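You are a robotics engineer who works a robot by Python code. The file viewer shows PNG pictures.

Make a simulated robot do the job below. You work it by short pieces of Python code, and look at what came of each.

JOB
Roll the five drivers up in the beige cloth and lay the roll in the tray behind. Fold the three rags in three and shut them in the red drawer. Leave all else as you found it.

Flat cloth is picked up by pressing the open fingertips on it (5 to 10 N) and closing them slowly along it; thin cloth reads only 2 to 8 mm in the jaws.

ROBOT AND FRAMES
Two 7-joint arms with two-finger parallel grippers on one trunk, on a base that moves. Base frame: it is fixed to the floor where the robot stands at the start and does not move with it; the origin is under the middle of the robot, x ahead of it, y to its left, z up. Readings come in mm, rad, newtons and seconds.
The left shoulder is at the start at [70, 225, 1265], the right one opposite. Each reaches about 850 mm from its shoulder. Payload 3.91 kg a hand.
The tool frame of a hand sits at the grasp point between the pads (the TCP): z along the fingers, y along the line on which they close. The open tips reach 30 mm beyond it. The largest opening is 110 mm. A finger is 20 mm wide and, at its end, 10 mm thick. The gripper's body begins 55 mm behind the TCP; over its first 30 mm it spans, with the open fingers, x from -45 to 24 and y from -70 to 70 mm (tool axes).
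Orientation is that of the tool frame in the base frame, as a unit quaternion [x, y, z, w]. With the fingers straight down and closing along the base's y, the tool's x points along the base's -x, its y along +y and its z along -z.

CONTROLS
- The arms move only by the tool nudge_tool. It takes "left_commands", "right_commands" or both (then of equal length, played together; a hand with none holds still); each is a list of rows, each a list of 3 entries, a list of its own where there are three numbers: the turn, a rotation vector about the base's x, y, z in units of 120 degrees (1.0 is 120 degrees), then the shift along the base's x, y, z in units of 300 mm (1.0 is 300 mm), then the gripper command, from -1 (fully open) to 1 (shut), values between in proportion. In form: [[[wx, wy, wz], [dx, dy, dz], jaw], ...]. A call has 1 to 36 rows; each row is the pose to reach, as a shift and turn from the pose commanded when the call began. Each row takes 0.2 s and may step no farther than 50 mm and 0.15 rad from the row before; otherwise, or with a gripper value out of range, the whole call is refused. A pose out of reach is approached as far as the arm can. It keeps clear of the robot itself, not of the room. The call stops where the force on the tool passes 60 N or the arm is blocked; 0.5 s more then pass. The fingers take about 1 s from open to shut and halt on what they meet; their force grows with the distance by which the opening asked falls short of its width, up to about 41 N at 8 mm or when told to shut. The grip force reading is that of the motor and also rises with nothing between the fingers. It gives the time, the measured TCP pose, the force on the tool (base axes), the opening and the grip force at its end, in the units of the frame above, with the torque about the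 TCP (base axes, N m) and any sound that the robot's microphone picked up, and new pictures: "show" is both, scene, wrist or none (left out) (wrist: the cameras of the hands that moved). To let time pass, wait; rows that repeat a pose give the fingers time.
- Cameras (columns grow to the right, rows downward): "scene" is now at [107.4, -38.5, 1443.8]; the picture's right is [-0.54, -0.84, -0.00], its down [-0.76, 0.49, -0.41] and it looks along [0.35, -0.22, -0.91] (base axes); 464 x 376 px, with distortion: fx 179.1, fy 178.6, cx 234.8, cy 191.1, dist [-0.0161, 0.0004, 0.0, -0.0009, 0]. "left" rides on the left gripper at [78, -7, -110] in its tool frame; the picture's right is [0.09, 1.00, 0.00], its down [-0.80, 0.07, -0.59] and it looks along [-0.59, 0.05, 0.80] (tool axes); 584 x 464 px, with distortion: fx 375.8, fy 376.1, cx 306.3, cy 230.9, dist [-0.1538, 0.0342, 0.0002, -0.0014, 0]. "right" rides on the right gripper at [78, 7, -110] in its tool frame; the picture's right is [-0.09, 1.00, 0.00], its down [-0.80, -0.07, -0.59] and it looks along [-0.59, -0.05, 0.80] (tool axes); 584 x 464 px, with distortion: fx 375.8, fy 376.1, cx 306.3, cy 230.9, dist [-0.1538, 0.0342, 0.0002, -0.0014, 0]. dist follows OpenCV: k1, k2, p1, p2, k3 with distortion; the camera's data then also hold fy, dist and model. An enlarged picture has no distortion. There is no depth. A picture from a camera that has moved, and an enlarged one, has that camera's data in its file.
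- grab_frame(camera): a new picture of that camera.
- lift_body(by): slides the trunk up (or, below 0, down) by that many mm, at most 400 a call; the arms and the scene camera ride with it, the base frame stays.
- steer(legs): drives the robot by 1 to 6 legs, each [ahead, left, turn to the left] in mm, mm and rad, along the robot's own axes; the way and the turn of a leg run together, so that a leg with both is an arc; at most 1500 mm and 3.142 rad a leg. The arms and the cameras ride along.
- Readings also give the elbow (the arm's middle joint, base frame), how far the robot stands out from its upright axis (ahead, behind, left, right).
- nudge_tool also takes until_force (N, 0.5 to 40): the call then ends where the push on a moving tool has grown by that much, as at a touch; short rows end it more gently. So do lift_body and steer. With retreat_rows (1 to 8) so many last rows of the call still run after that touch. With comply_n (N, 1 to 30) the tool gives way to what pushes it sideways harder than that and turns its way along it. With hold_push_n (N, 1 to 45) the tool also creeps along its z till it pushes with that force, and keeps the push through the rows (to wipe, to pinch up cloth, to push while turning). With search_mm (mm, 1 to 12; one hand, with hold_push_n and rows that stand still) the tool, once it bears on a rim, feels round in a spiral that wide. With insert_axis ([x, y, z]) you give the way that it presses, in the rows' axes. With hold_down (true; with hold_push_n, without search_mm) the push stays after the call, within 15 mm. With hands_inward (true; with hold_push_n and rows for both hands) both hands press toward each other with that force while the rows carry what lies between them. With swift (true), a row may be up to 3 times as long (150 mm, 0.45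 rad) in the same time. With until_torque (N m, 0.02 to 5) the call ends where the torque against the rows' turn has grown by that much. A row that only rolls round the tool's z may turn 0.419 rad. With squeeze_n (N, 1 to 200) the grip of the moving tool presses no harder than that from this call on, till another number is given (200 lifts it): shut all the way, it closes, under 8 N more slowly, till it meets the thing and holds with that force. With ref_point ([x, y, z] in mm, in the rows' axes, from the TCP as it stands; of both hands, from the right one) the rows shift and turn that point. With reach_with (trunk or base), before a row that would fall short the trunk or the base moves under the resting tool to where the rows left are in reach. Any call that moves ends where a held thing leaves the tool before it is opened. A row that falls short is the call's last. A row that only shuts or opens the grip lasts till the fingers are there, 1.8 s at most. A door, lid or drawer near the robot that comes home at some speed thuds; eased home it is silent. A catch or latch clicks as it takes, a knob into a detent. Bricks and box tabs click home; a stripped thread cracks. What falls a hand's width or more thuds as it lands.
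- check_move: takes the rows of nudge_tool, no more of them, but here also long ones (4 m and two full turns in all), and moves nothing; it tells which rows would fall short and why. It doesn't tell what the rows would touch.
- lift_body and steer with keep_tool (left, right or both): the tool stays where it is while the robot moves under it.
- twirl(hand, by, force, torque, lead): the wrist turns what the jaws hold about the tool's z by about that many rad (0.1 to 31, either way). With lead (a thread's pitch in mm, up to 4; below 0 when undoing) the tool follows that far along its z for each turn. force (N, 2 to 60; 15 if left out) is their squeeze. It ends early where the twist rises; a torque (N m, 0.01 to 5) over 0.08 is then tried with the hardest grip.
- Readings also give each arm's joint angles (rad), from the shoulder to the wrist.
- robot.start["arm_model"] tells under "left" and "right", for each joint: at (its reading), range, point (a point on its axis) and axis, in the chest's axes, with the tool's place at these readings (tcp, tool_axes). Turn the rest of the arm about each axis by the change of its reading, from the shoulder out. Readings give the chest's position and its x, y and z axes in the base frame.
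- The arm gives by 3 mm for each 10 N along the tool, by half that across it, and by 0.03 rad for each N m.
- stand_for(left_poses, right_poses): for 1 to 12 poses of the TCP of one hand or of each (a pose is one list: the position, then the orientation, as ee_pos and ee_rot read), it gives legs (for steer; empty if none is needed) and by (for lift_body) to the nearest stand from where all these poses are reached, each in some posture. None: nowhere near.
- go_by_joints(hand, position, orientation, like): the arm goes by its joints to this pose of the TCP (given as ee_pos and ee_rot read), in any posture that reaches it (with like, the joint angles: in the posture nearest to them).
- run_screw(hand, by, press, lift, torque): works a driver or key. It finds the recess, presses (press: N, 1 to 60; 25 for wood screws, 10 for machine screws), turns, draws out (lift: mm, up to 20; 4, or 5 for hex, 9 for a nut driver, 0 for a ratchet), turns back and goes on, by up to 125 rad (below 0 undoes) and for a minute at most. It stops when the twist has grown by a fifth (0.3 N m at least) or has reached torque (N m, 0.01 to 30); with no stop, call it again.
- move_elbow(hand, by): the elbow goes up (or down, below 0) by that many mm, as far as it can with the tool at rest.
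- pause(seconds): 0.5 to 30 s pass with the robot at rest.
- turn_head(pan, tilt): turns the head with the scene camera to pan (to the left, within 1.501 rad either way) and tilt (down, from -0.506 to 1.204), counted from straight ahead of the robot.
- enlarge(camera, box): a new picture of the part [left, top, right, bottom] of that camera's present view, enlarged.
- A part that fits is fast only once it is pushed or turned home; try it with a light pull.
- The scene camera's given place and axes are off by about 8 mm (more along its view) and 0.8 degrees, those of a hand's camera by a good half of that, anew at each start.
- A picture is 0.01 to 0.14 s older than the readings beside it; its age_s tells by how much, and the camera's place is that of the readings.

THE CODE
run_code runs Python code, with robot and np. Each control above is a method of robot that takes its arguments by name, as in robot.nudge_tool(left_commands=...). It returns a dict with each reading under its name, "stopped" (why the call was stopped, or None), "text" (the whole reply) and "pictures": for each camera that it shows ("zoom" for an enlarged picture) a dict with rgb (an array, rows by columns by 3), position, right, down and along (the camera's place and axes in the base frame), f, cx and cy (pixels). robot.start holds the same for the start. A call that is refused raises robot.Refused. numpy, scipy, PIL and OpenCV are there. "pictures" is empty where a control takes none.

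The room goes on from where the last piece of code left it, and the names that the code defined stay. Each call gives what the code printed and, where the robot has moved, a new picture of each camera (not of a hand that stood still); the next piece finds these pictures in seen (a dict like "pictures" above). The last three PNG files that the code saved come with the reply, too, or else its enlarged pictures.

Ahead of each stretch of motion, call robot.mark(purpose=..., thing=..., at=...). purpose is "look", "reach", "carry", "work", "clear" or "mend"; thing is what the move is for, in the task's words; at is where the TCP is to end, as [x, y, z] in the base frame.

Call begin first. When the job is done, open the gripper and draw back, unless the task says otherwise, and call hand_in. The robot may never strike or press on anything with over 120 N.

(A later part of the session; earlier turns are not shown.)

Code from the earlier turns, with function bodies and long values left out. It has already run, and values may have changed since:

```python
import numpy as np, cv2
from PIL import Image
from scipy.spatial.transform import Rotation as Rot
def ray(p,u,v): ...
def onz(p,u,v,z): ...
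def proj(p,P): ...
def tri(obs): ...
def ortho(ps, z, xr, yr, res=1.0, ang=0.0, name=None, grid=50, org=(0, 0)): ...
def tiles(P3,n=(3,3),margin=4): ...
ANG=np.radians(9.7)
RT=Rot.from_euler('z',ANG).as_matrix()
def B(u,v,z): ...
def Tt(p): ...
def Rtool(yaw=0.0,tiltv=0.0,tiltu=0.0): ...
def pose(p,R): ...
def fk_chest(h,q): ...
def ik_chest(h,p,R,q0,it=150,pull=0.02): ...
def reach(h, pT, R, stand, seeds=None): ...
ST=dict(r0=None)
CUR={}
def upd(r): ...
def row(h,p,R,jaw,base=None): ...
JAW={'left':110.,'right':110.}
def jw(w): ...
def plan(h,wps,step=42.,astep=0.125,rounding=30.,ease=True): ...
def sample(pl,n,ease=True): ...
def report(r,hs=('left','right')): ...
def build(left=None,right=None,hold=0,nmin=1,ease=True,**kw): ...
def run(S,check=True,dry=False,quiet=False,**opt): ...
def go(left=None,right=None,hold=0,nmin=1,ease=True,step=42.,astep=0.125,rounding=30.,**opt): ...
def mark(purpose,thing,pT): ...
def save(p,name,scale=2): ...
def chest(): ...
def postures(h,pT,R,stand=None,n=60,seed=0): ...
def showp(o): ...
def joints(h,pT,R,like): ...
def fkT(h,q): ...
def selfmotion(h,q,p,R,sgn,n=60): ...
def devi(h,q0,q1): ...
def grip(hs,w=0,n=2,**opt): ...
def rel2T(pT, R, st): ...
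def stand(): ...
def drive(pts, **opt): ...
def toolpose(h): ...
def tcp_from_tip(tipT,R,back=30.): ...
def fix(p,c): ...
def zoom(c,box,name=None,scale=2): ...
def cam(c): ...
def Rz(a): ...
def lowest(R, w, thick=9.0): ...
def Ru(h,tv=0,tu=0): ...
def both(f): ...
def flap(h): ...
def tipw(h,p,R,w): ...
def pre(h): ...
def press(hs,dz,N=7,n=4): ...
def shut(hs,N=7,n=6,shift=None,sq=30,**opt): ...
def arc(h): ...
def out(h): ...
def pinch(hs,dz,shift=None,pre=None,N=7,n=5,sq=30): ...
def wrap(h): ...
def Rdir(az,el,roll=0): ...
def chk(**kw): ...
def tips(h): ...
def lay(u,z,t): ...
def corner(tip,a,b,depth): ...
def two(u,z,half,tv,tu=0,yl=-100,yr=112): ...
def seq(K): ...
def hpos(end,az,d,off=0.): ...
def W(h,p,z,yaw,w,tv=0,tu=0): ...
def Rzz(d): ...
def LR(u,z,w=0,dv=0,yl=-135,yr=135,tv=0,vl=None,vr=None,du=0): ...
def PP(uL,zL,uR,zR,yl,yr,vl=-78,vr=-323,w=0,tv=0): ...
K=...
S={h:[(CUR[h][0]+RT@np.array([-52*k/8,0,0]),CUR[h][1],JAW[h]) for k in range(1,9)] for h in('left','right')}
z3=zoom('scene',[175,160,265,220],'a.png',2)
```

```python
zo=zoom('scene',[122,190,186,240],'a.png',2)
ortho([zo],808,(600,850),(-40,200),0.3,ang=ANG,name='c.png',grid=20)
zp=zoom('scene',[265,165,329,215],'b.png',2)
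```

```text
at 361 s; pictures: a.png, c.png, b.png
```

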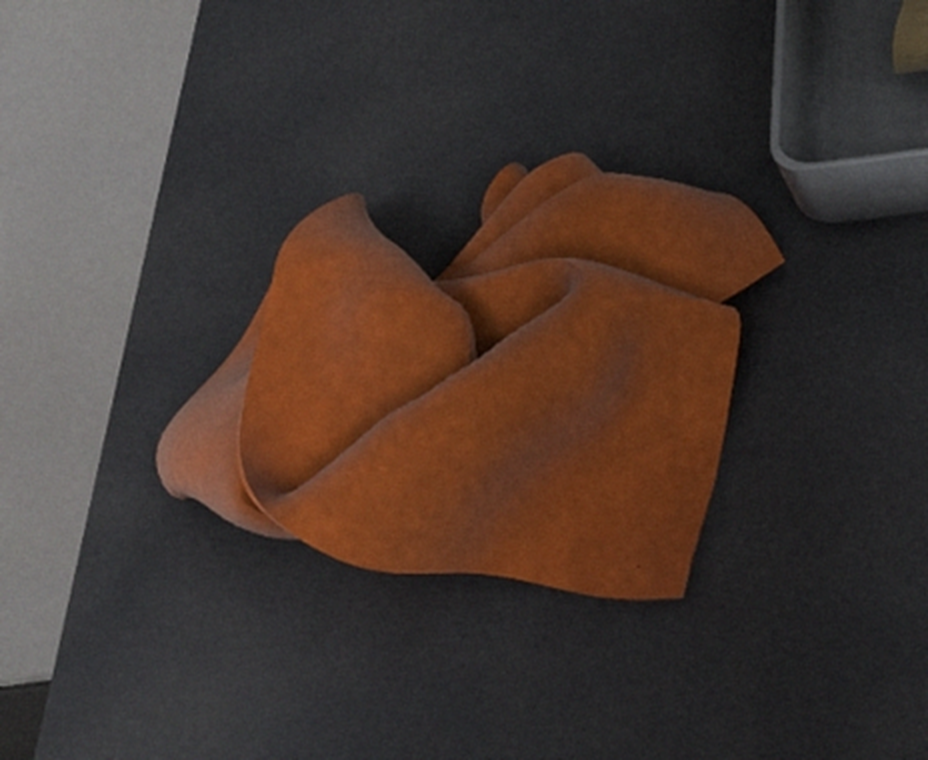

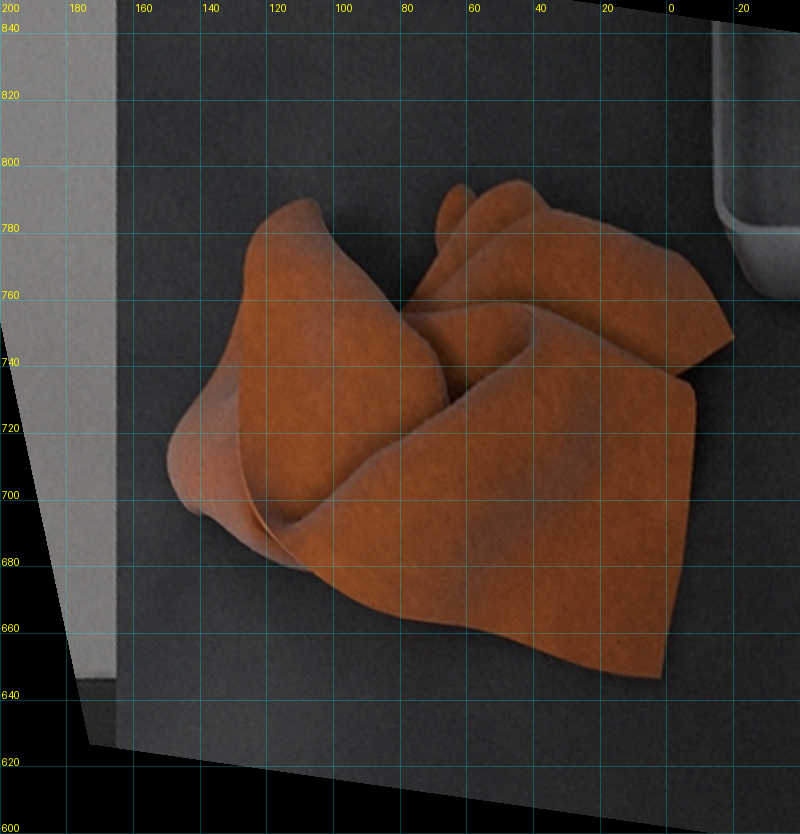

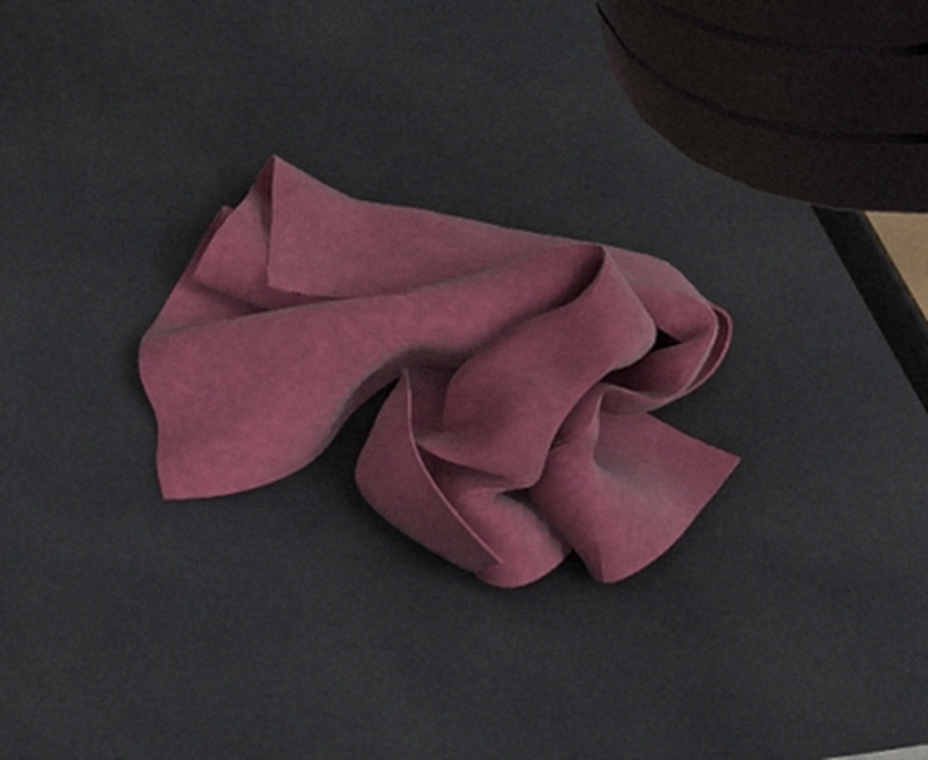

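```python
mark('clear','roll',(790,-60,950))
K=[PP(822,865,824,865,-90,90,-118,-268,8,10),PP(800,925,700,915,-100,85,-50,-300,46,4)]
print(chk(**seq(K)))
r=go(**seq(K))
z3=zoom('scene',[170,160,265,220],'a.png',2)
ortho([z3],815,(720,940),(-400,0),0.4,ang=ANG,name='c.png',grid=20)
```

```text
ok n=6
t=363.5 stopped=None
 left T=[799.9 -51.2 956.1] F=[ 0.8  1.1 -0.5] w=46.4 gf=0.1 q=[ 1.69  0.37 -1.97  1.21 -1.23  0.17  0.68]
 right T=[ 699.5 -299.3  944.6] F=[-0.4 -0.7 -1.8] w=45.6 gf=0.0 q=[ 1.66  0.48 -1.88  1.66 -1.27 -0.01  1.27]
  | left joints allow a turn about the tool's z of: [4.014, -2.443]
  | right joints allow a turn about the tool's z of: [1.745, -4.538]
at 364 s; pictures: scene, right, left, a.png, c.png
```

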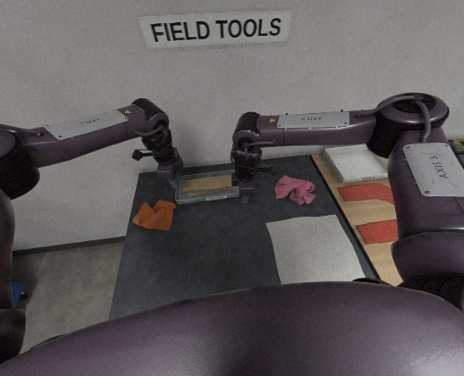

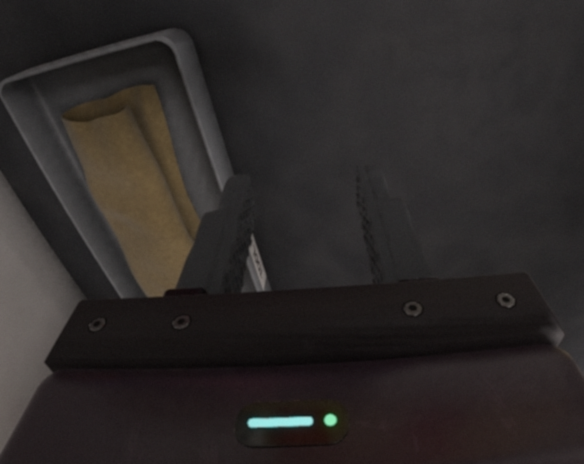

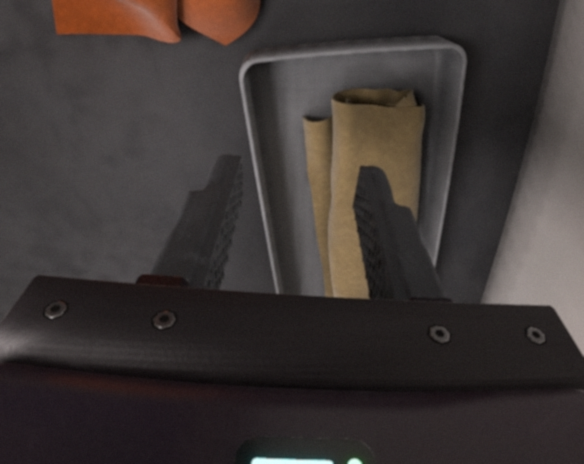

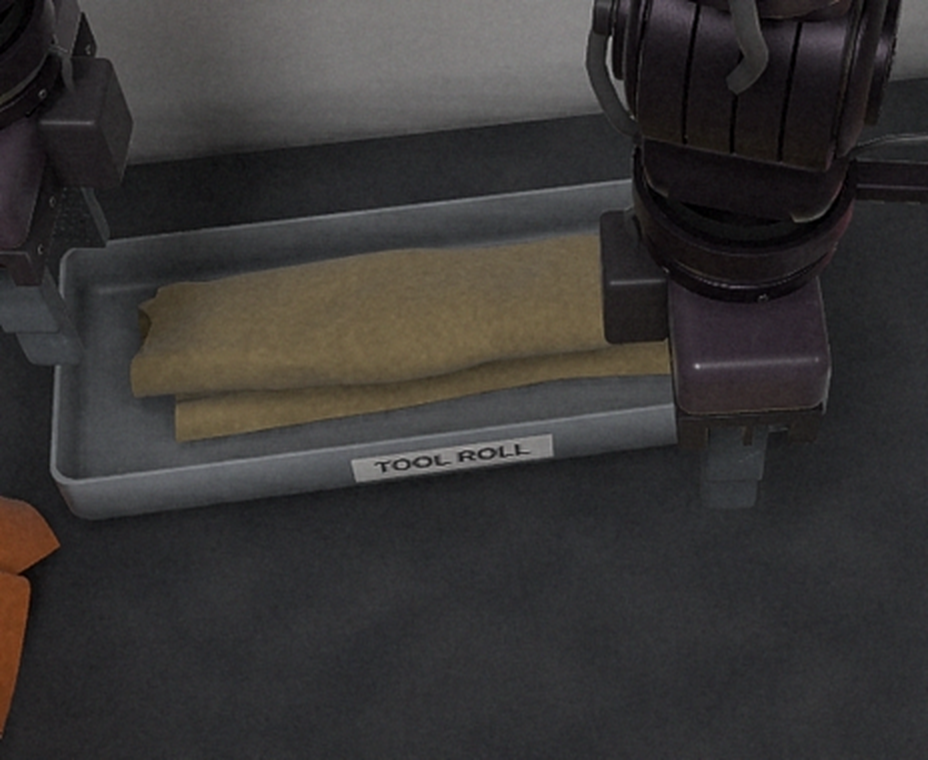

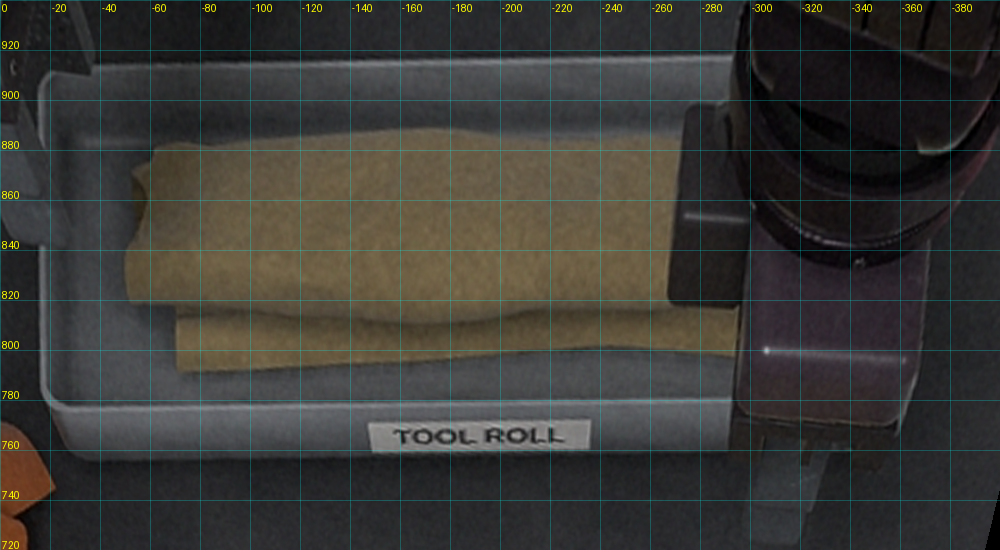

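```python
print(robot.start['stands out'], ST['last']['stands out'])
for k,v in robot.start.items():
    if k not in('pictures','arm_model','text'): print(k,v)
pl=cam('left')
zo2=zoom('scene',[122,190,186,240],None,2)
def Q(p,R): return list(map(float,B(*p)))+list(map(float,Rot.from_matrix(R).as_quat()))
print(robot.stand_for(left_poses=[Q((775,105,850),Rtool(-120))],right_poses=[Q((662,16,831),Rtool(45))])['text'])
```

```text
[420.0, 260.0, 280.0, 580.0] [650.0, 260.0, 400.0, 420.0]
stopped None
time_s 0.0
left_ee_pos [371.6, -54.4, 909.6]
left_ee_rot [0.0, 1.0, 0.001, 0.0]
left_ft_force [0.0, 0.0, 0.0]
left_wrist_torque [0.0, 0.0, 0.0]
left_gripper_width 110.0
left_finger_force 0.1
left_joint angles [0.126, -0.115, -0.74, 1.817, 0.0, -1.986, 0.747]
left_elbow [122.0, 177.0, 973.0]
right_ee_pos [282.8, -425.8, 833.4]
right_ee_rot [-0.001, 1.0, 0.0, -0.002]
right_ft_force [0.0, 0.0, 0.0]
right_wrist_torque [0.0, 0.0, 0.0]
right_gripper_width 110.0
right_finger_force 0.1
right_joint angles [-0.705, 1.189, 0.328, 1.965, -1.297, -0.426, 1.71]
right_elbow [16.0, -506.0, 1172.0]
trunk travel left (down, up) [-760.0, 180.0]
robot x, y, heading [-3.2, -2.9, -0.004]
stands out [420.0, 260.0, 280.0, 580.0]
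chest position [2.8, -2.9, 1265.1]
chest axes [[1.0, 0.0, -0.0022], [0.0, 1.0, 0.0023], [0.0022, -0.0023, 1.0]]
head pan, tilt [-0.574, 1.141]
legs: [[75.0, 0.0, 0.0], [0.0, 0.0, 0.262]]
by: -100.0
at 364 s; pictures: scene, 692_zoom.png
```

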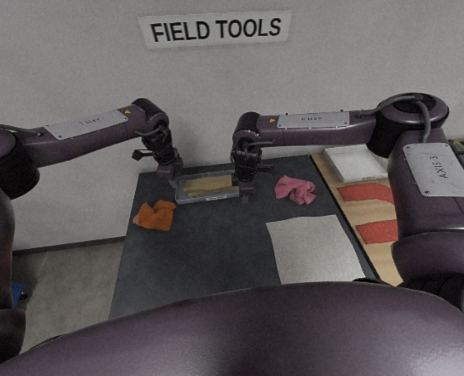

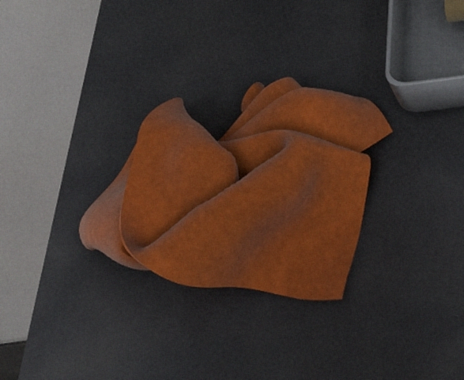

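```python
mark('reach','orange rag',(775,105,870))
r=drive([(180,-195,24)])
pl=cam('left');pr=cam('right');ps=cam('scene')
c=proj(ps,B(720,65,810))[0]; print(c)
zo2=zoom('scene',[int(c[0]-32),int(c[1]-26),int(c[0]+32),int(c[1]+26)],'a.png',2)
c=proj(pl,B(750,100,820))[0]; print(c)
Image.fromarray(pl['rgb'].astype(np.uint8)).resize((1168,928),Image.LANCZOS).save('b.png')
```

```text
t=365.7 stopped=None
 left T=[674.  176.7 956. ] F=[0.2 0.4 1.1] w=46.4 gf=0.0 q=[ 1.69  0.37 -1.97  1.21 -1.23  0.17  0.68]
 right T=[681.7 -91.1 944.6] F=[-0.2 -0.7 -1.1] w=45.6 gf=0.1 q=[ 1.66  0.48 -1.88  1.65 -1.27 -0.01  1.26]
stand [ 184.3 -197.3   24. ] chest [221.5, -160.2, 1268.8] [650.0, 260.0, 400.0, 420.0]
[211.3 193.1]
[349.7 221.4]
at 366 s; pictures: scene, right, left, a.png, b.png
```

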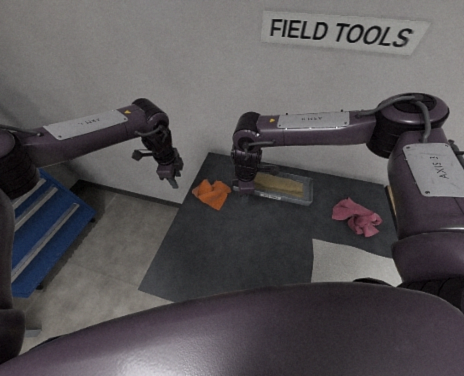

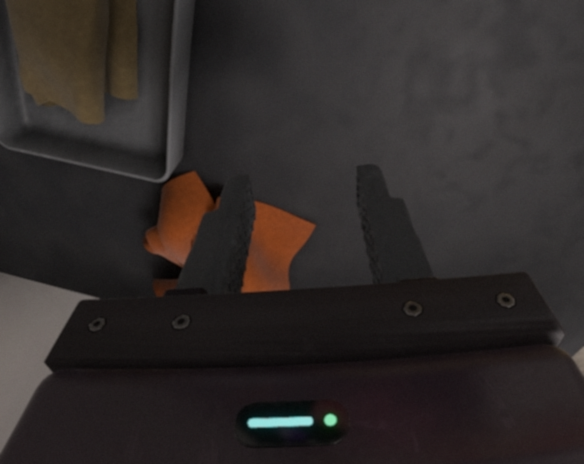

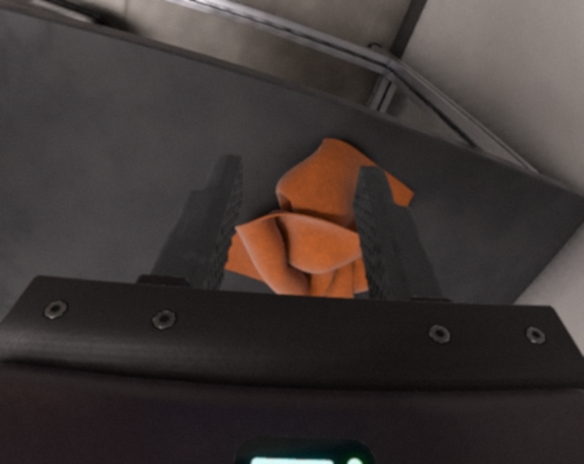

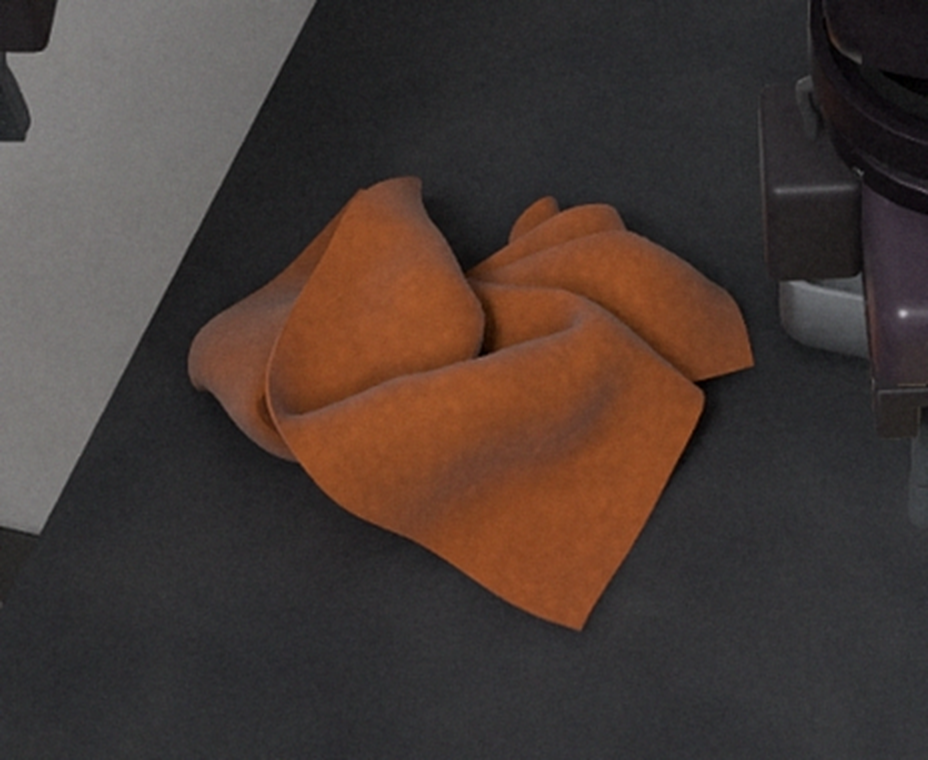

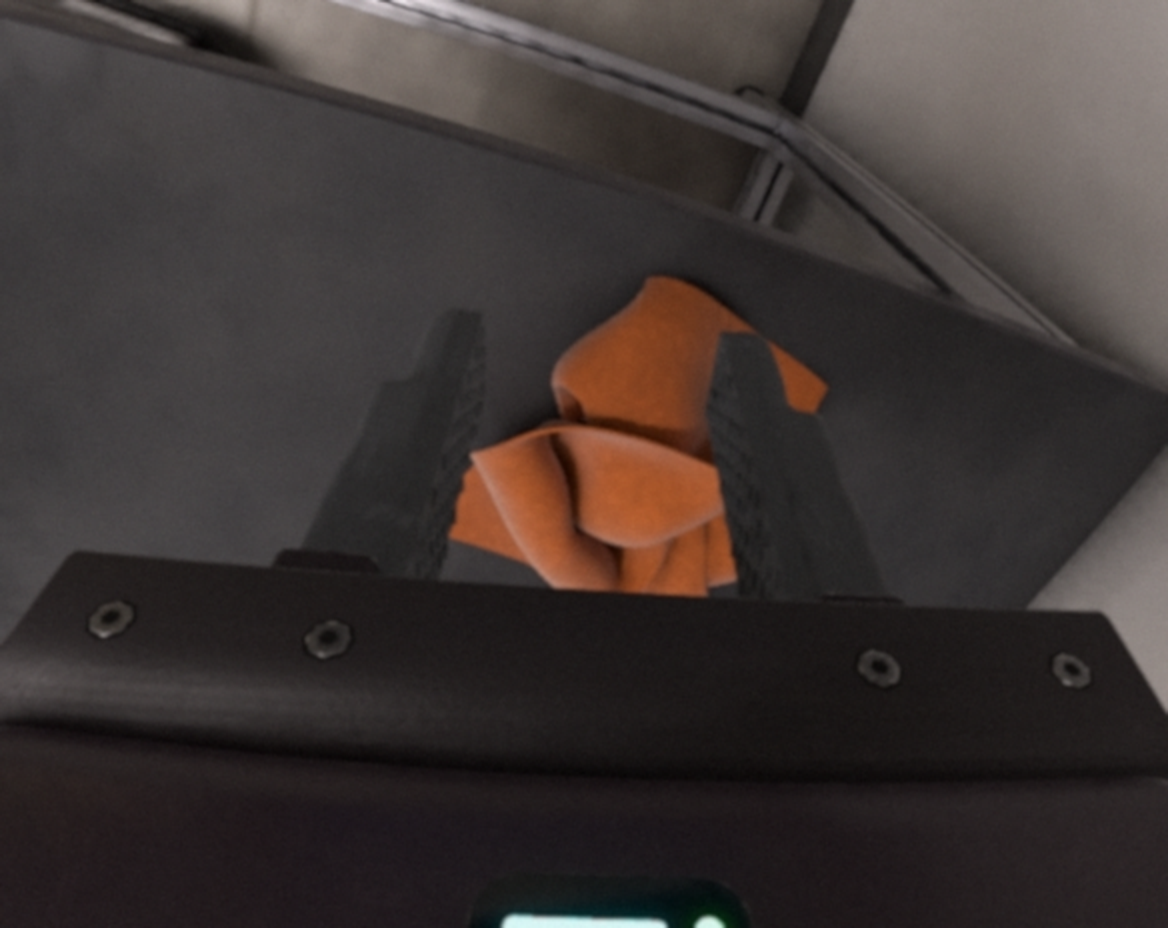

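```python
print('A',Tt(onz(pr,316,226,801)),'edge',Tt(onz(pr,290,262,803)),Tt(onz(pr,262,203,803)),'farleft',Tt(onz(pl,414,195,801)),Tt(onz(pl,409,206,801)))
for yl in(-120,-135):
  for tv in(0,8):
    kw=dict(left=[W('left',(795,135),890,yl,50,tv)],right=[W('right',(662,5),870,50,48)])
    print(yl,tv,chk(**kw))
```

```text
A [659.8   7.6 801. ] edge [672.6  50.9 803. ] [706.8  -4.  803. ] farleft [801.4 129.7 801. ] [802.4 118.4 801. ]
-120 0 n=10 left | row 8: joint 3 at its end (1 is at the shoulder); short by 16.0 mm and 0.087 rad
-120 8 ok n=10
-135 0 n=10 left | row 8: joint 3 at its end (1 is at the shoulder); short by 16.0 mm and 0.122 rad
-135 8 ok n=10
at 366 s; pictures: scene
```

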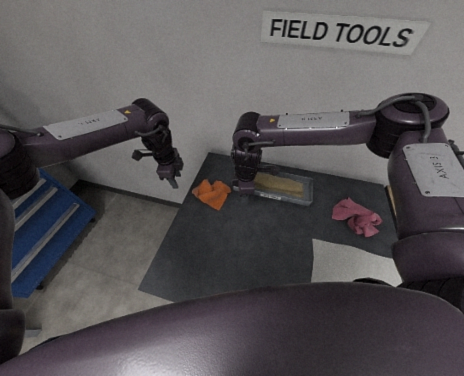

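```python
kw=dict(left=[W('left',(790,130),885,-125,64,8)],right=[W('right',(668,10),860,45,48)])
print(chk(**kw)); go(**kw,astep=0.14)
pl2=cam('left');pr2=cam('right')
Image.fromarray(pl2['rgb'].astype(np.uint8)).resize((1168,928),Image.LANCZOS).save('b.png')
ortho([pr2],802,(620,760),(-40,100),0.25,ang=ANG,name='a.png',grid=20)
```

```text
ok n=10
t=368.6 stopped=None
 left T=[788.4 129.5 914.9] F=[-0.6  0.2  0.5] w=64.0 gf=0.1 q=[ 1.52 -0.2  -2.41  0.38 -0.96  0.67 -0.14]
 right T=[667.5   9.6 890.2] F=[-2.  -0.6 -0.9] w=48.8 gf=0.0 q=[ 1.64  0.04 -2.1   1.23 -1.09  0.22  2.43]
  | left joints allow a turn about the tool's z of: [0.175, 0.0]
  | right joints allow a turn about the tool's z of: [0.175, -5.76]
at 369 s; pictures: scene, right, left, b.png, a.png
```

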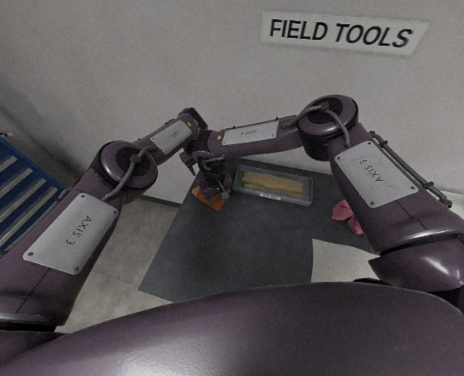

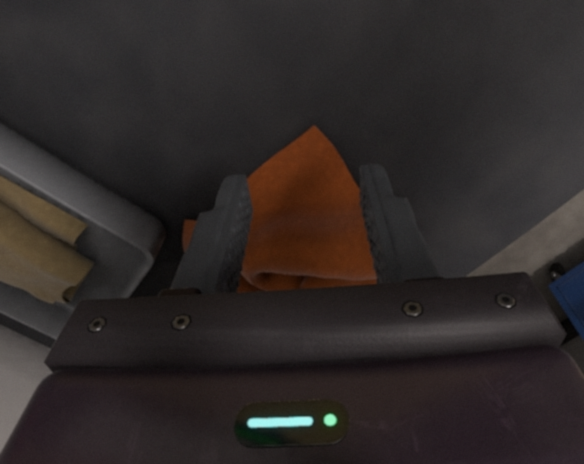

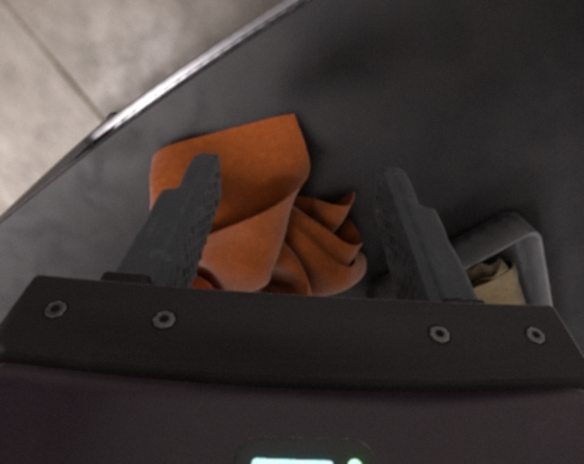

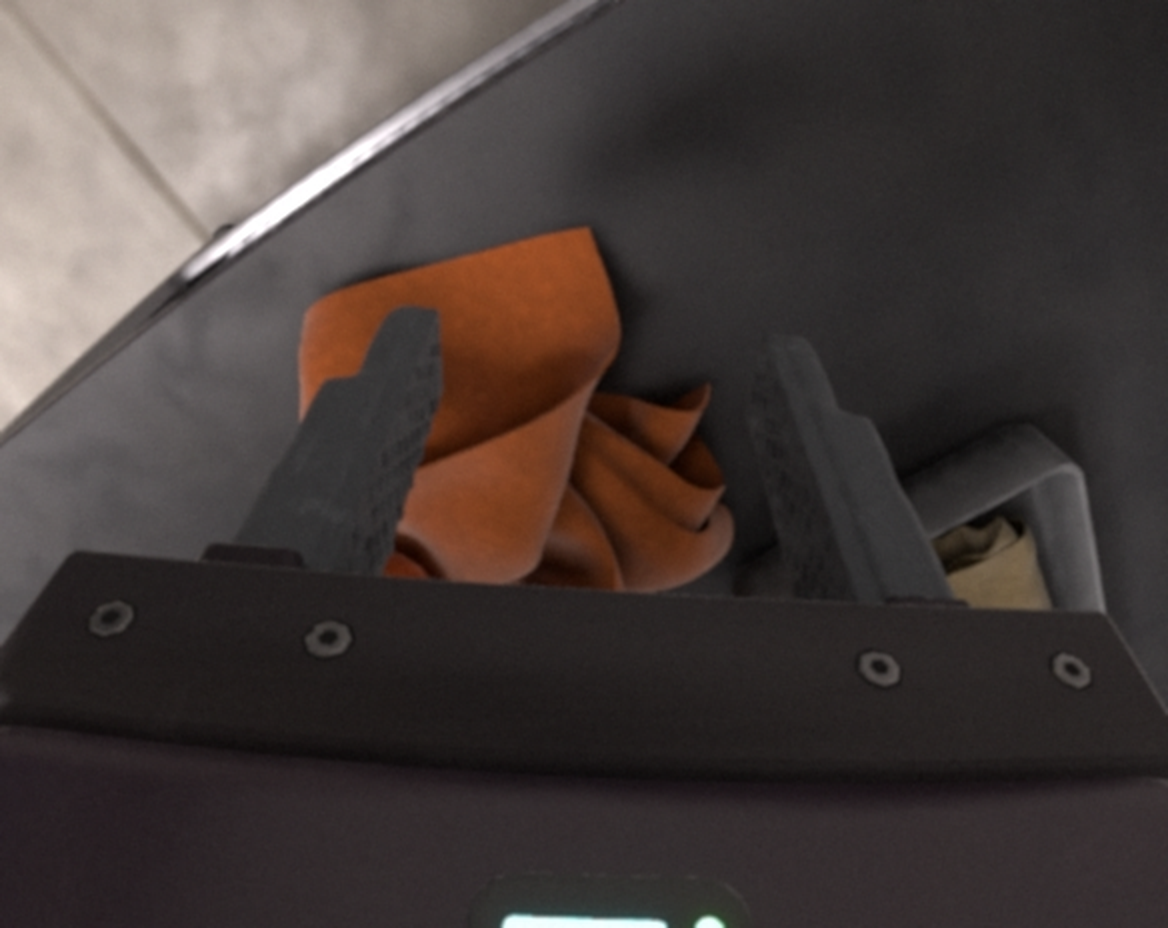

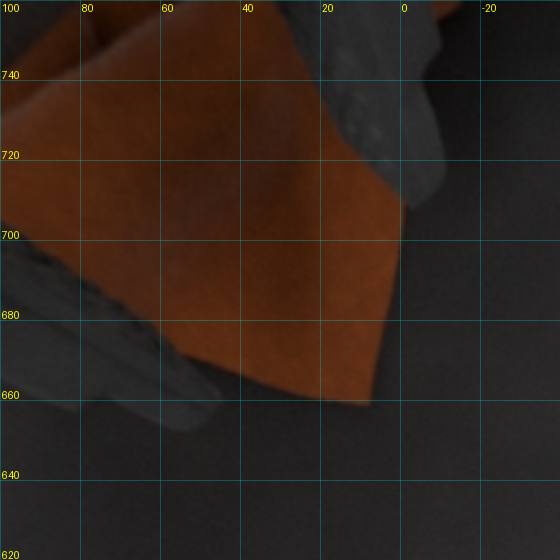

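```python
Bt=Tt(onz(pl2,294,113.5,802)); e1=Tt(onz(pl2,200,137,803)); e2=Tt(onz(pl2,309,160,803)); print(Bt,e1,e2)
cB,azB=corner(Bt,e1,e2,17); print(cB,azB)
cA,azA=corner(np.array([659,7.5]),np.array([670,50.]),np.array([706,-1.]),18); print(cA,azA)
def Rlean(yaw,lean):  # lean>0: fingers point to the camera's side; both tips stay level
    return Rtool(yaw)@Rot.from_euler('y',lean,degrees=True).as_matrix()
for lean in(0,6,12):
    kw=dict(left=[tipw('left',(*cB,840),Rlean(azB,lean),48),tipw('left',(*cB,803),Rlean(azB,lean),48)],right=[W('right',cA,830,azA,48),W('right',cA,802,azA,48)])
    print(lean,Tt(Rlean(azB,lean)[:,2]*100),chk(**kw))
```

```text
[799.7 131.4 802. ] [743.4 150.5 803. ] [792.3 100.4 803. ]
[784.8 123.2] -151.02864669571125
[674.2  17.2] 32.618870874506754
0 [   0.    0. -100.] n=6 left | row 1: the arm would meet the other arm; short by 5.0 mm and 0.052 rad
6 [  9.1   5.1 -99.5] n=6 left | right | row 1: the arm would meet the other arm; short by 5.0 mm and 0.052 rad | row 2: the arm would meet the other arm; short by 8.0 mm and 0.052 rad
12 [ 18.2  10.1 -97.8] n=6 left | row 1: the arm would meet the other arm; short by 5.0 mm and 0.052 rad
at 369 s; pictures: scene
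```

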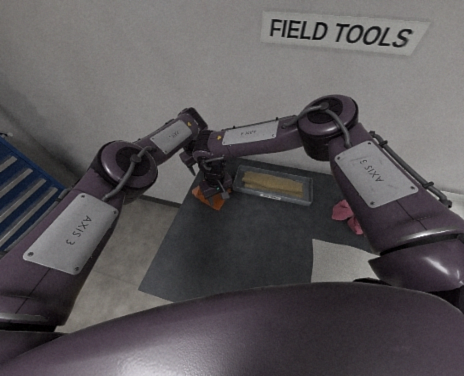

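```python
for lr in(-12,-20):
  for lean in(0,5,10):
   for yl in (azB,-140):
    RA=Rlean(40,lr); RB=Rlean(yl,lean)
    kw=dict(left=[tipw('left',(790,130,875),Rtool(-125,8),56),tipw('left',(*cB,835),RB,48),tipw('left',(*cB,803),RB,48)],right=[tipw('right',(*(cA+[-6,-6]),835),RA,48),tipw('right',(*cA,803),RA,48)])
    print(lr,lean,round(yl),chk(**kw))
```

```text
-12 0 -151 n=6 left | row 2: joint 3 at its end (1 is at the shoulder); short by 8.0 mm and 0.087 rad
-12 0 -140 n=5 left | row 2: joint 3 at its end (1 is at the shoulder); short by 13.0 mm and 0.087 rad
-12 5 -151 n=6 left | row 3: joint 3 at its end (1 is at the shoulder); short by 11.0 mm and 0.122 rad
-12 5 -140 n=5 left | row 2: the arm would meet the other arm; short by 9.0 mm and 0.052 rad
-12 10 -151 n=6 left | row 6: joint 3 at its end (1 is at the shoulder); short by 18.0 mm and 0.0 rad
-12 10 -140 n=5 left | row 1: the arm would meet the other arm; short by 10.0 mm and 0.017 rad
-20 0 -151 n=6 left | row 2: joint 3 at its end (1 is at the shoulder); short by 8.0 mm and 0.087 rad
-20 0 -140 n=5 left | row 2: joint 3 at its end (1 is at the shoulder); short by 13.0 mm and 0.087 rad
-20 5 -151 n=6 left | row 3: joint 3 at its end (1 is at the shoulder); short by 11.0 mm and 0.122 rad
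-20 5 -140 n=5 left | row 2: joint 3 at its end (1 is at the shoulder); short by 8.0 mm and 0.052 rad
-20 10 -151 n=6 left | row 6: joint 3 at its end (1 is at the shoulder); short by 18.0 mm and 0.0 rad
-20 10 -140 n=5 left | row 1: the arm would meet the other arm; short by 10.0 mm and 0.017 rad
at 369 s; pictures: scene
```

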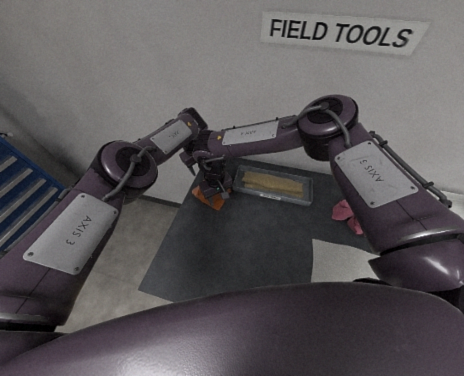

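```python
r=robot.lift_body(by=-70,keep_tool='both'); upd(r); report(r); print(r['chest position'],r['left_elbow'],r['right_elbow'])
for lr in(0,-12):
  for lean in(0,5):
   for yl in (azB,-140):
    RA=Rlean(40,lr); RB=Rlean(yl,lean)
    kw=dict(left=[tipw('left',(792,130,875),Rtool(-127,5),56),tipw('left',(*cB,835),RB,48),tipw('left',(*cB,803),RB,48)],right=[tipw('right',(*(cA+[-6,-6]),835),RA,48),tipw('right',(*cA,803),RA,48)])
    print(lr,lean,round(yl),chk(**kw))
```

```text
t=370.2 stopped=None
 left T=[787.2 130.3 916.2] F=[-0.4  0.9  0.1] w=64.0 gf=0.2 q=[ 1.7  -0.13 -2.3   0.56 -1.07  0.64 -0.16]
 right T=[668.1  10.1 890.7] F=[-0.8 -0.7 -1.1] w=48.8 gf=0.0 q=[ 1.77  0.09 -2.02  1.32 -1.2   0.29  2.44]
[221.6, -160.3, 1197.7] [424.0, 182.0, 1224.0] [650.0, -156.0, 1249.0]
0 0 -151 n=6 left | row 1: the arm would meet the other arm; short by 8.0 mm and 0.052 rad
0 0 -140 n=5 left | row 1: the arm would meet the other arm; short by 6.0 mm and 0.035 rad
0 5 -151 n=6 left | row 1: the arm would meet the other arm; short by 8.0 mm and 0.052 rad
0 5 -140 n=5 left | row 1: the arm would meet the other arm; short by 6.0 mm and 0.035 rad
-12 0 -151 n=6 left | row 1: the arm would meet the other arm; short by 4.0 mm and 0.017 rad
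-12 0 -140 n=5 left | row 2: joint 3 at its end (1 is at the shoulder); short by 13.0 mm and 0.07 rad
-12 5 -151 n=6 left | row 1: the arm would meet the other arm; short by 4.0 mm and 0.017 rad
-12 5 -140 n=5 left | row 3: joint 3 at its end (1 is at the shoulder); short by 18.0 mm and 0.105 rad
at 370 s; pictures: scene
```

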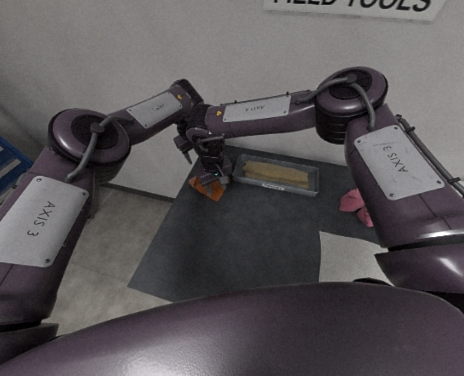

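```python
def chkS(S):
    t=robot.check_move(**{h+'_commands':[row(h,p,R,jw(w)) for p,R,w in S[h]] for h in S})['text']
    import re
    return 'ok' if 'every row' in t else ' | '.join(re.findall(r'^(\w+) hand',t,re.M)+re.findall(r'\((row \d+: [^;]*; [^;]*)',t))
def holdS(h,n,wp=None):
    p,R=CUR[h]; return [wp if wp else (p,R,JAW[h])]*n
for lr in(-10,-20,-30):
  for lean in(0,8,14,20):
    RA=Rlean(40,lr); RB=Rlean(-145,lean)
    S1=build(right=[tipw('right',(*(cA+[-8,-8]),835),RA,48),tipw('right',(*cA,803),RA,48)])
    S2=build(left=[tipw('left',(*cB,840),RB,48),tipw('left',(*cB,803),RB,48)])
    S=dict(right=S1['right']+holdS('right',len(S2['left']),S1['right'][-1]),left=holdS('left',len(S1['right']))+S2['left'])
    print(lr,lean,len(S1['right']),chkS(S))
```

```text
-10 0 4 left | row 7: joint 3 at its end (1 is at the shoulder); short by 16.0 mm and 0.122 rad
-10 8 4 ok
-10 14 4 ok
-10 20 4 ok
-20 0 5 left | row 8: joint 3 at its end (1 is at the shoulder); short by 16.0 mm and 0.122 rad
-20 8 5 ok
-20 14 5 ok
-20 20 5 ok
-30 0 7 left | row 10: joint 3 at its end (1 is at the shoulder); short by 16.0 mm and 0.122 rad
-30 8 7 ok
-30 14 7 ok
-30 20 7 ok
at 370 s; pictures: scene
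```

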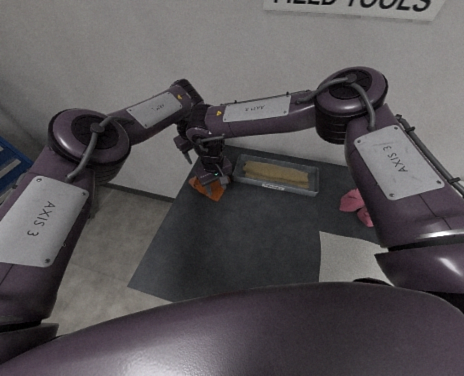

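```python
cA,_=corner(np.array([659,7.5]),np.array([670,50.]),np.array([706,-1.]),22)
cB,_=corner(Bt,e1,e2,16)
RA=Rlean(36,-10); RB=Rlean(-148,10)
mark('reach','orange rag',(*cB,832))
S1=build(right=[tipw('right',(*(cA+[-10,-10]),838),RA,52),tipw('right',(*cA,812),RA,52)])
S2=build(left=[tipw('left',(*(cB+[4,3]),850),RB,48),tipw('left',(*cB,812),RB,48)])
k=2
n=max(len(S1['right']),k+len(S2['left']))
S=dict(right=(S1['right']+[S1['right'][-1]]*n)[:n],left=(holdS('left',k)+S2['left']+[S2['left'][-1]]*n)[:n])
print(chkS(S))
r=run(S)
Image.fromarray(np.hstack([cam('left')['rgb'],cam('right')['rgb']]).astype(np.uint8)).save('h.png')
```

```text
ok
t=373.0 stopped=None
 right T=[672.9  15.9 840.9] F=[-1.2  0.1 -1.4] w=51.6 gf=0.0 q=[ 1.67  0.13 -2.04  1.4  -1.06  0.01  2.65]
 left T=[778.8 121.2 840.3] F=[-1.1  0.5 -0.4] w=49.2 gf=0.0 q=[ 1.56 -0.15 -2.29  0.56 -1.02  0.43 -0.52]
  | left joints allow a turn about the tool's z of: [2.618, -1.745]
  | right joints allow a turn about the tool's z of: [0.349, -5.934]
at 373 s; pictures: scene, right, left, h.png
```

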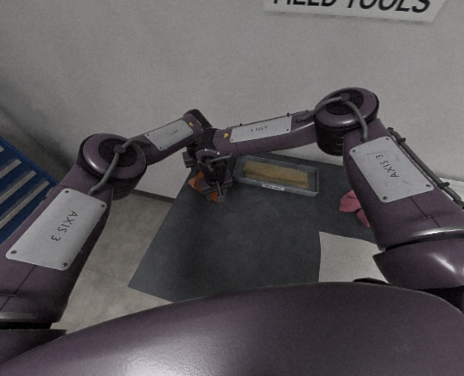

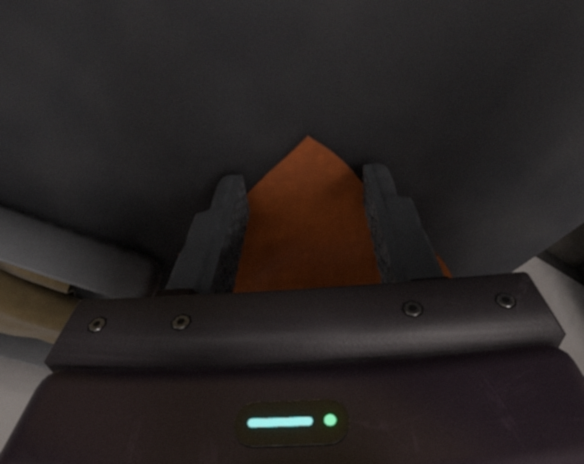

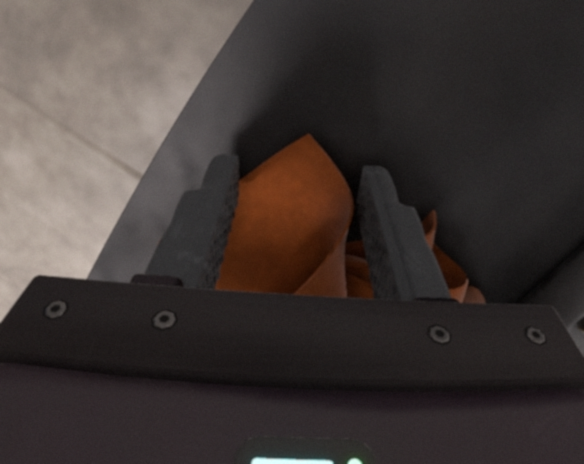

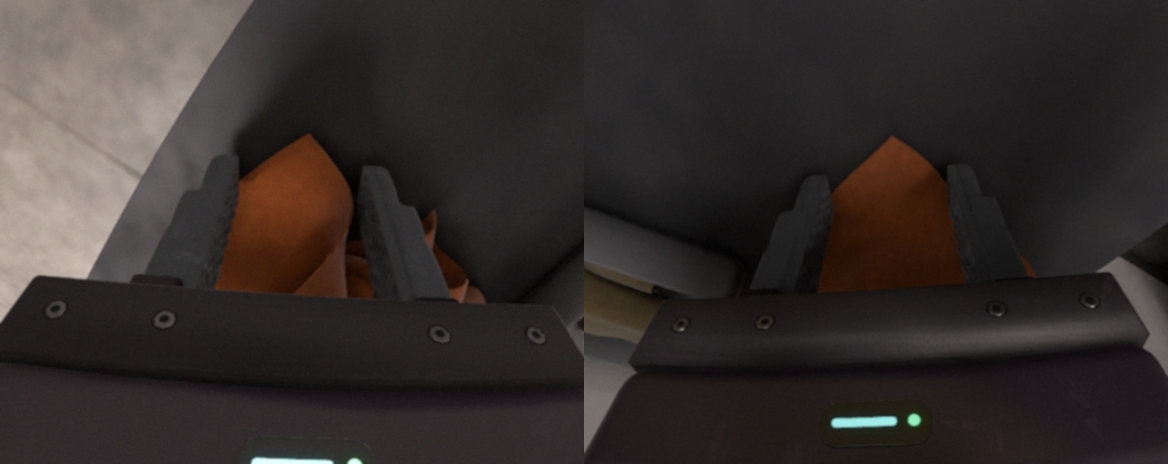

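```python
r=pinch(['left','right'],9)
Image.fromarray(np.hstack([cam('left')['rgb'],cam('right')['rgb']]).astype(np.uint8)).save('h.png')
```

```text
t=375.0 stopped=stopped in row 4 (right hand): the held thing left the tool; the commanded pose is now the measured one
 left T=[779.5 121.7 832.8] F=[1.  0.5 1.1] w=37.2 gf=0.2 q=[ 1.53 -0.18 -2.33  0.5  -1.01  0.46 -0.53]
 right T=[672.8  16.9 830.8] F=[-1.8 -1.8  1.6] w=39.6 gf=0.0 q=[ 1.64  0.12 -2.04  1.37 -1.04  0.01  2.63]
  | left joints allow a turn about the tool's z of: [2.618, -0.698]
  | right joints allow a turn about the tool's z of: [0.349, -5.934]
  | stopped in row 4 (right hand): the held thing left the tool; the commanded pose is now the measured one
at 375 s; pictures: scene, right, left, h.png
```

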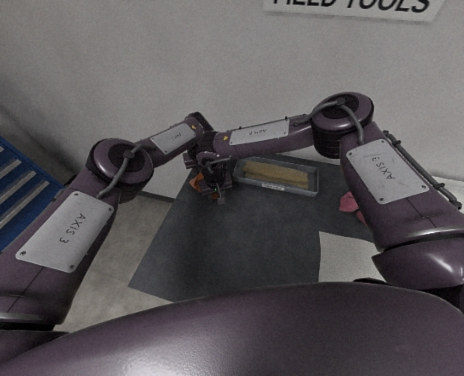

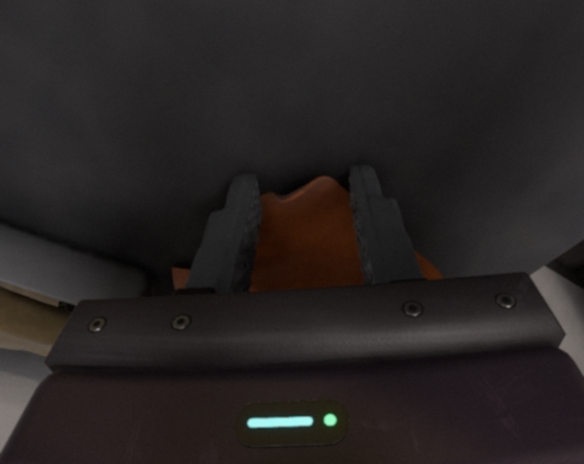

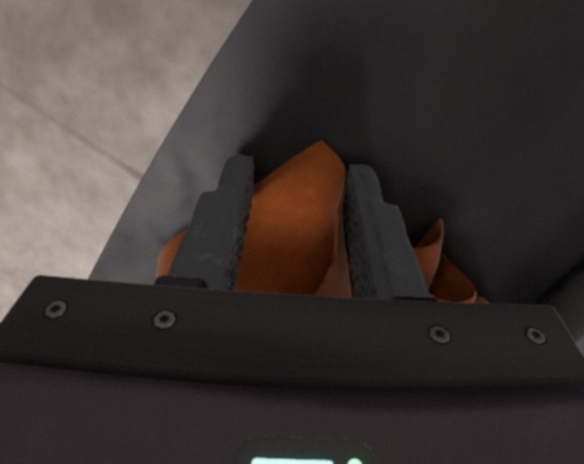

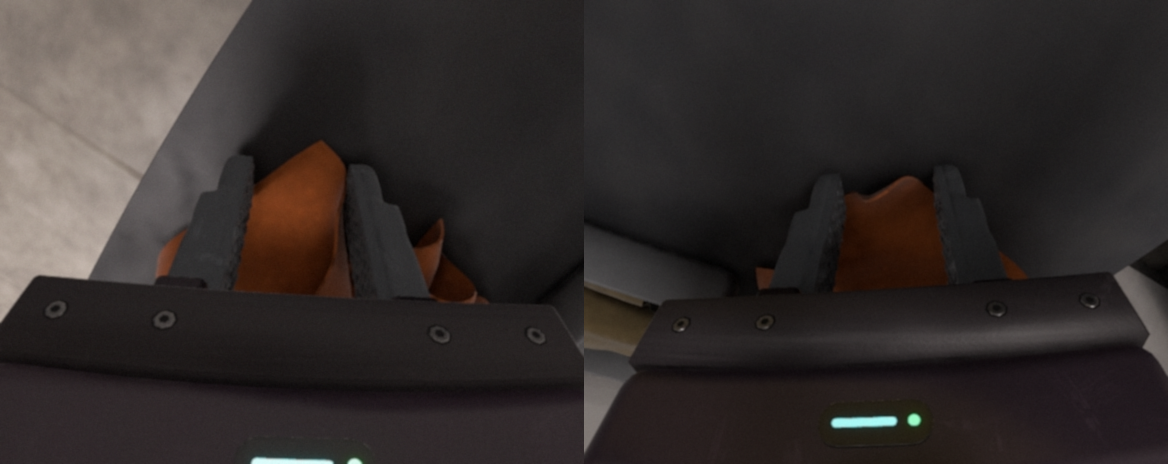

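```python
JAW['left']=37;JAW['right']=39.5
S={h:[(CUR[h][0]+[0,0,-1.0],CUR[h][1],JAW[h]*f) for f in(1,0.75,0.5,0.25,0,0)] for h in('left','right')}
r=run(S,check=False,hold_push_n=7,squeeze_n=30)
Image.fromarray(np.hstack([cam('left')['rgb'],cam('right')['rgb']]).astype(np.uint8)).save('h.png')
```

```text
t=378.5 stopped=stopped in row 4 (right hand): the held thing left the tool; the commanded pose is now the measured one
 left T=[782.1 122.8 832.9] F=[-2.2  1.3  1.8] w=6.4 gf=0.8 q=[ 1.52 -0.2  -2.35  0.46 -1.01  0.49 -0.54]
 right T=[672.7  17.2 830.8] F=[-1.1 -0.3  1.2] w=9.2 gf=0.1 q=[ 1.64  0.13 -2.04  1.38 -1.04 -0.    2.63]
  | left joints allow a turn about the tool's z of: [0.349, -0.349]
  | right joints allow a turn about the tool's z of: [0.524, -5.934]
  | stopped in row 4 (right hand): the held thing left the tool; the commanded pose is now the measured one
at 379 s; pictures: scene, right, left, h.png
```

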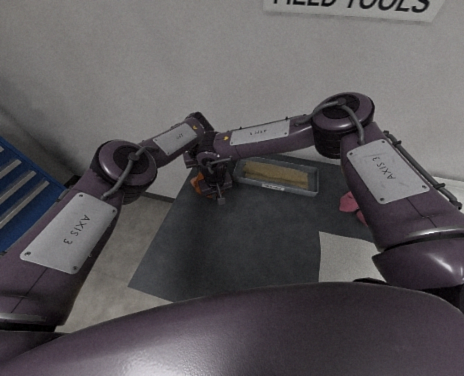

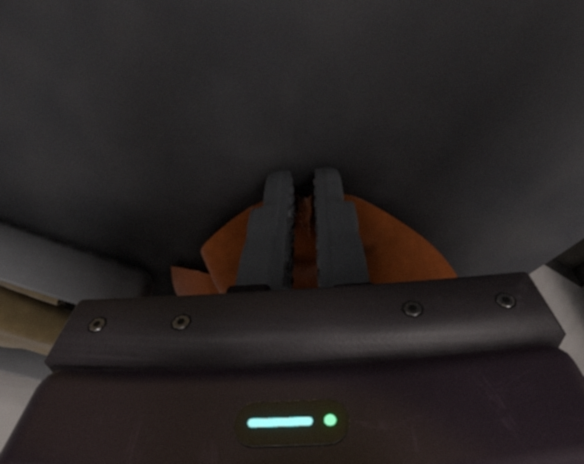

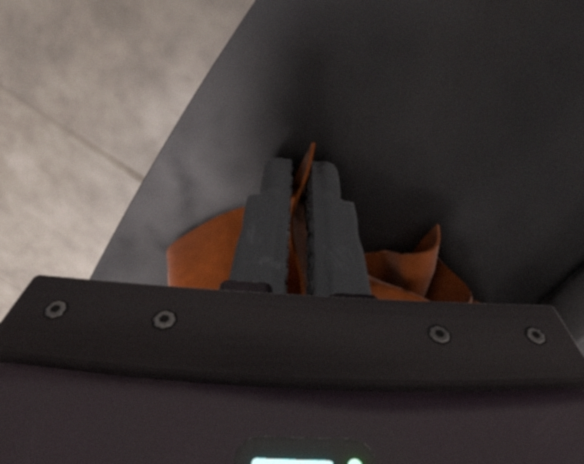

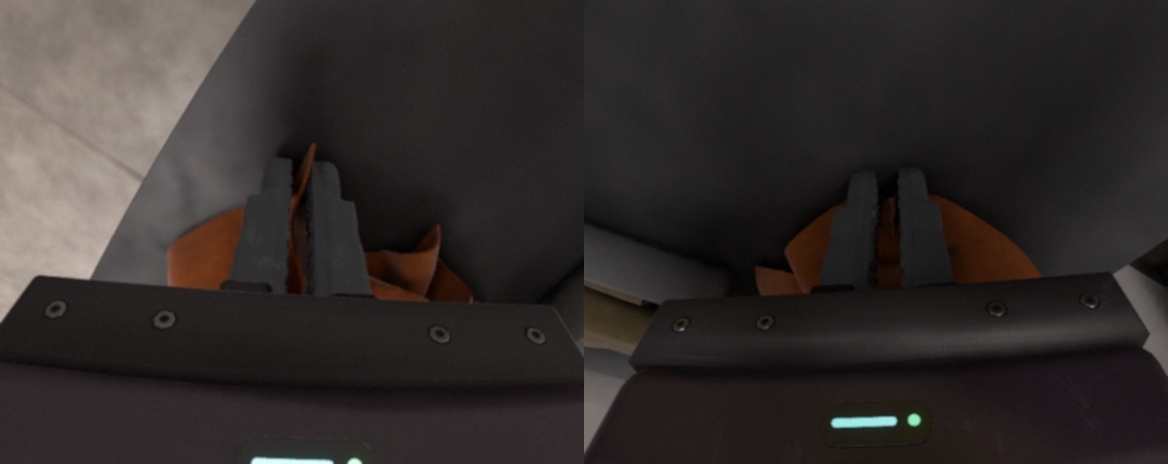

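```python
JAW['left']=6;JAW['right']=9
r=grip(['left','right'],0,n=2,squeeze_n=30)
Image.fromarray(np.hstack([cam('left')['rgb'],cam('right')['rgb']]).astype(np.uint8)).save('h.png')
z=zoom('right',[200,130,400,300],'a.png',2)
```

```text
t=380.6 stopped=None
 left T=[782.  122.7 833.1] F=[0.2 0.3 0.6] w=2.0 gf=24.7 q=[ 1.52 -0.2  -2.34  0.47 -1.01  0.47 -0.54]
 right T=[672.6  17.3 830.8] F=[-0.6  1.2  1.1] w=2.8 gf=24.2 q=[ 1.64  0.13 -2.04  1.38 -1.04 -0.01  2.63]
  | left joints allow a turn about the tool's z of: [0.524, -0.349]
  | right joints allow a turn about the tool's z of: [0.524, -5.934]
at 381 s; pictures: scene, right, left, h.png, a.png
```

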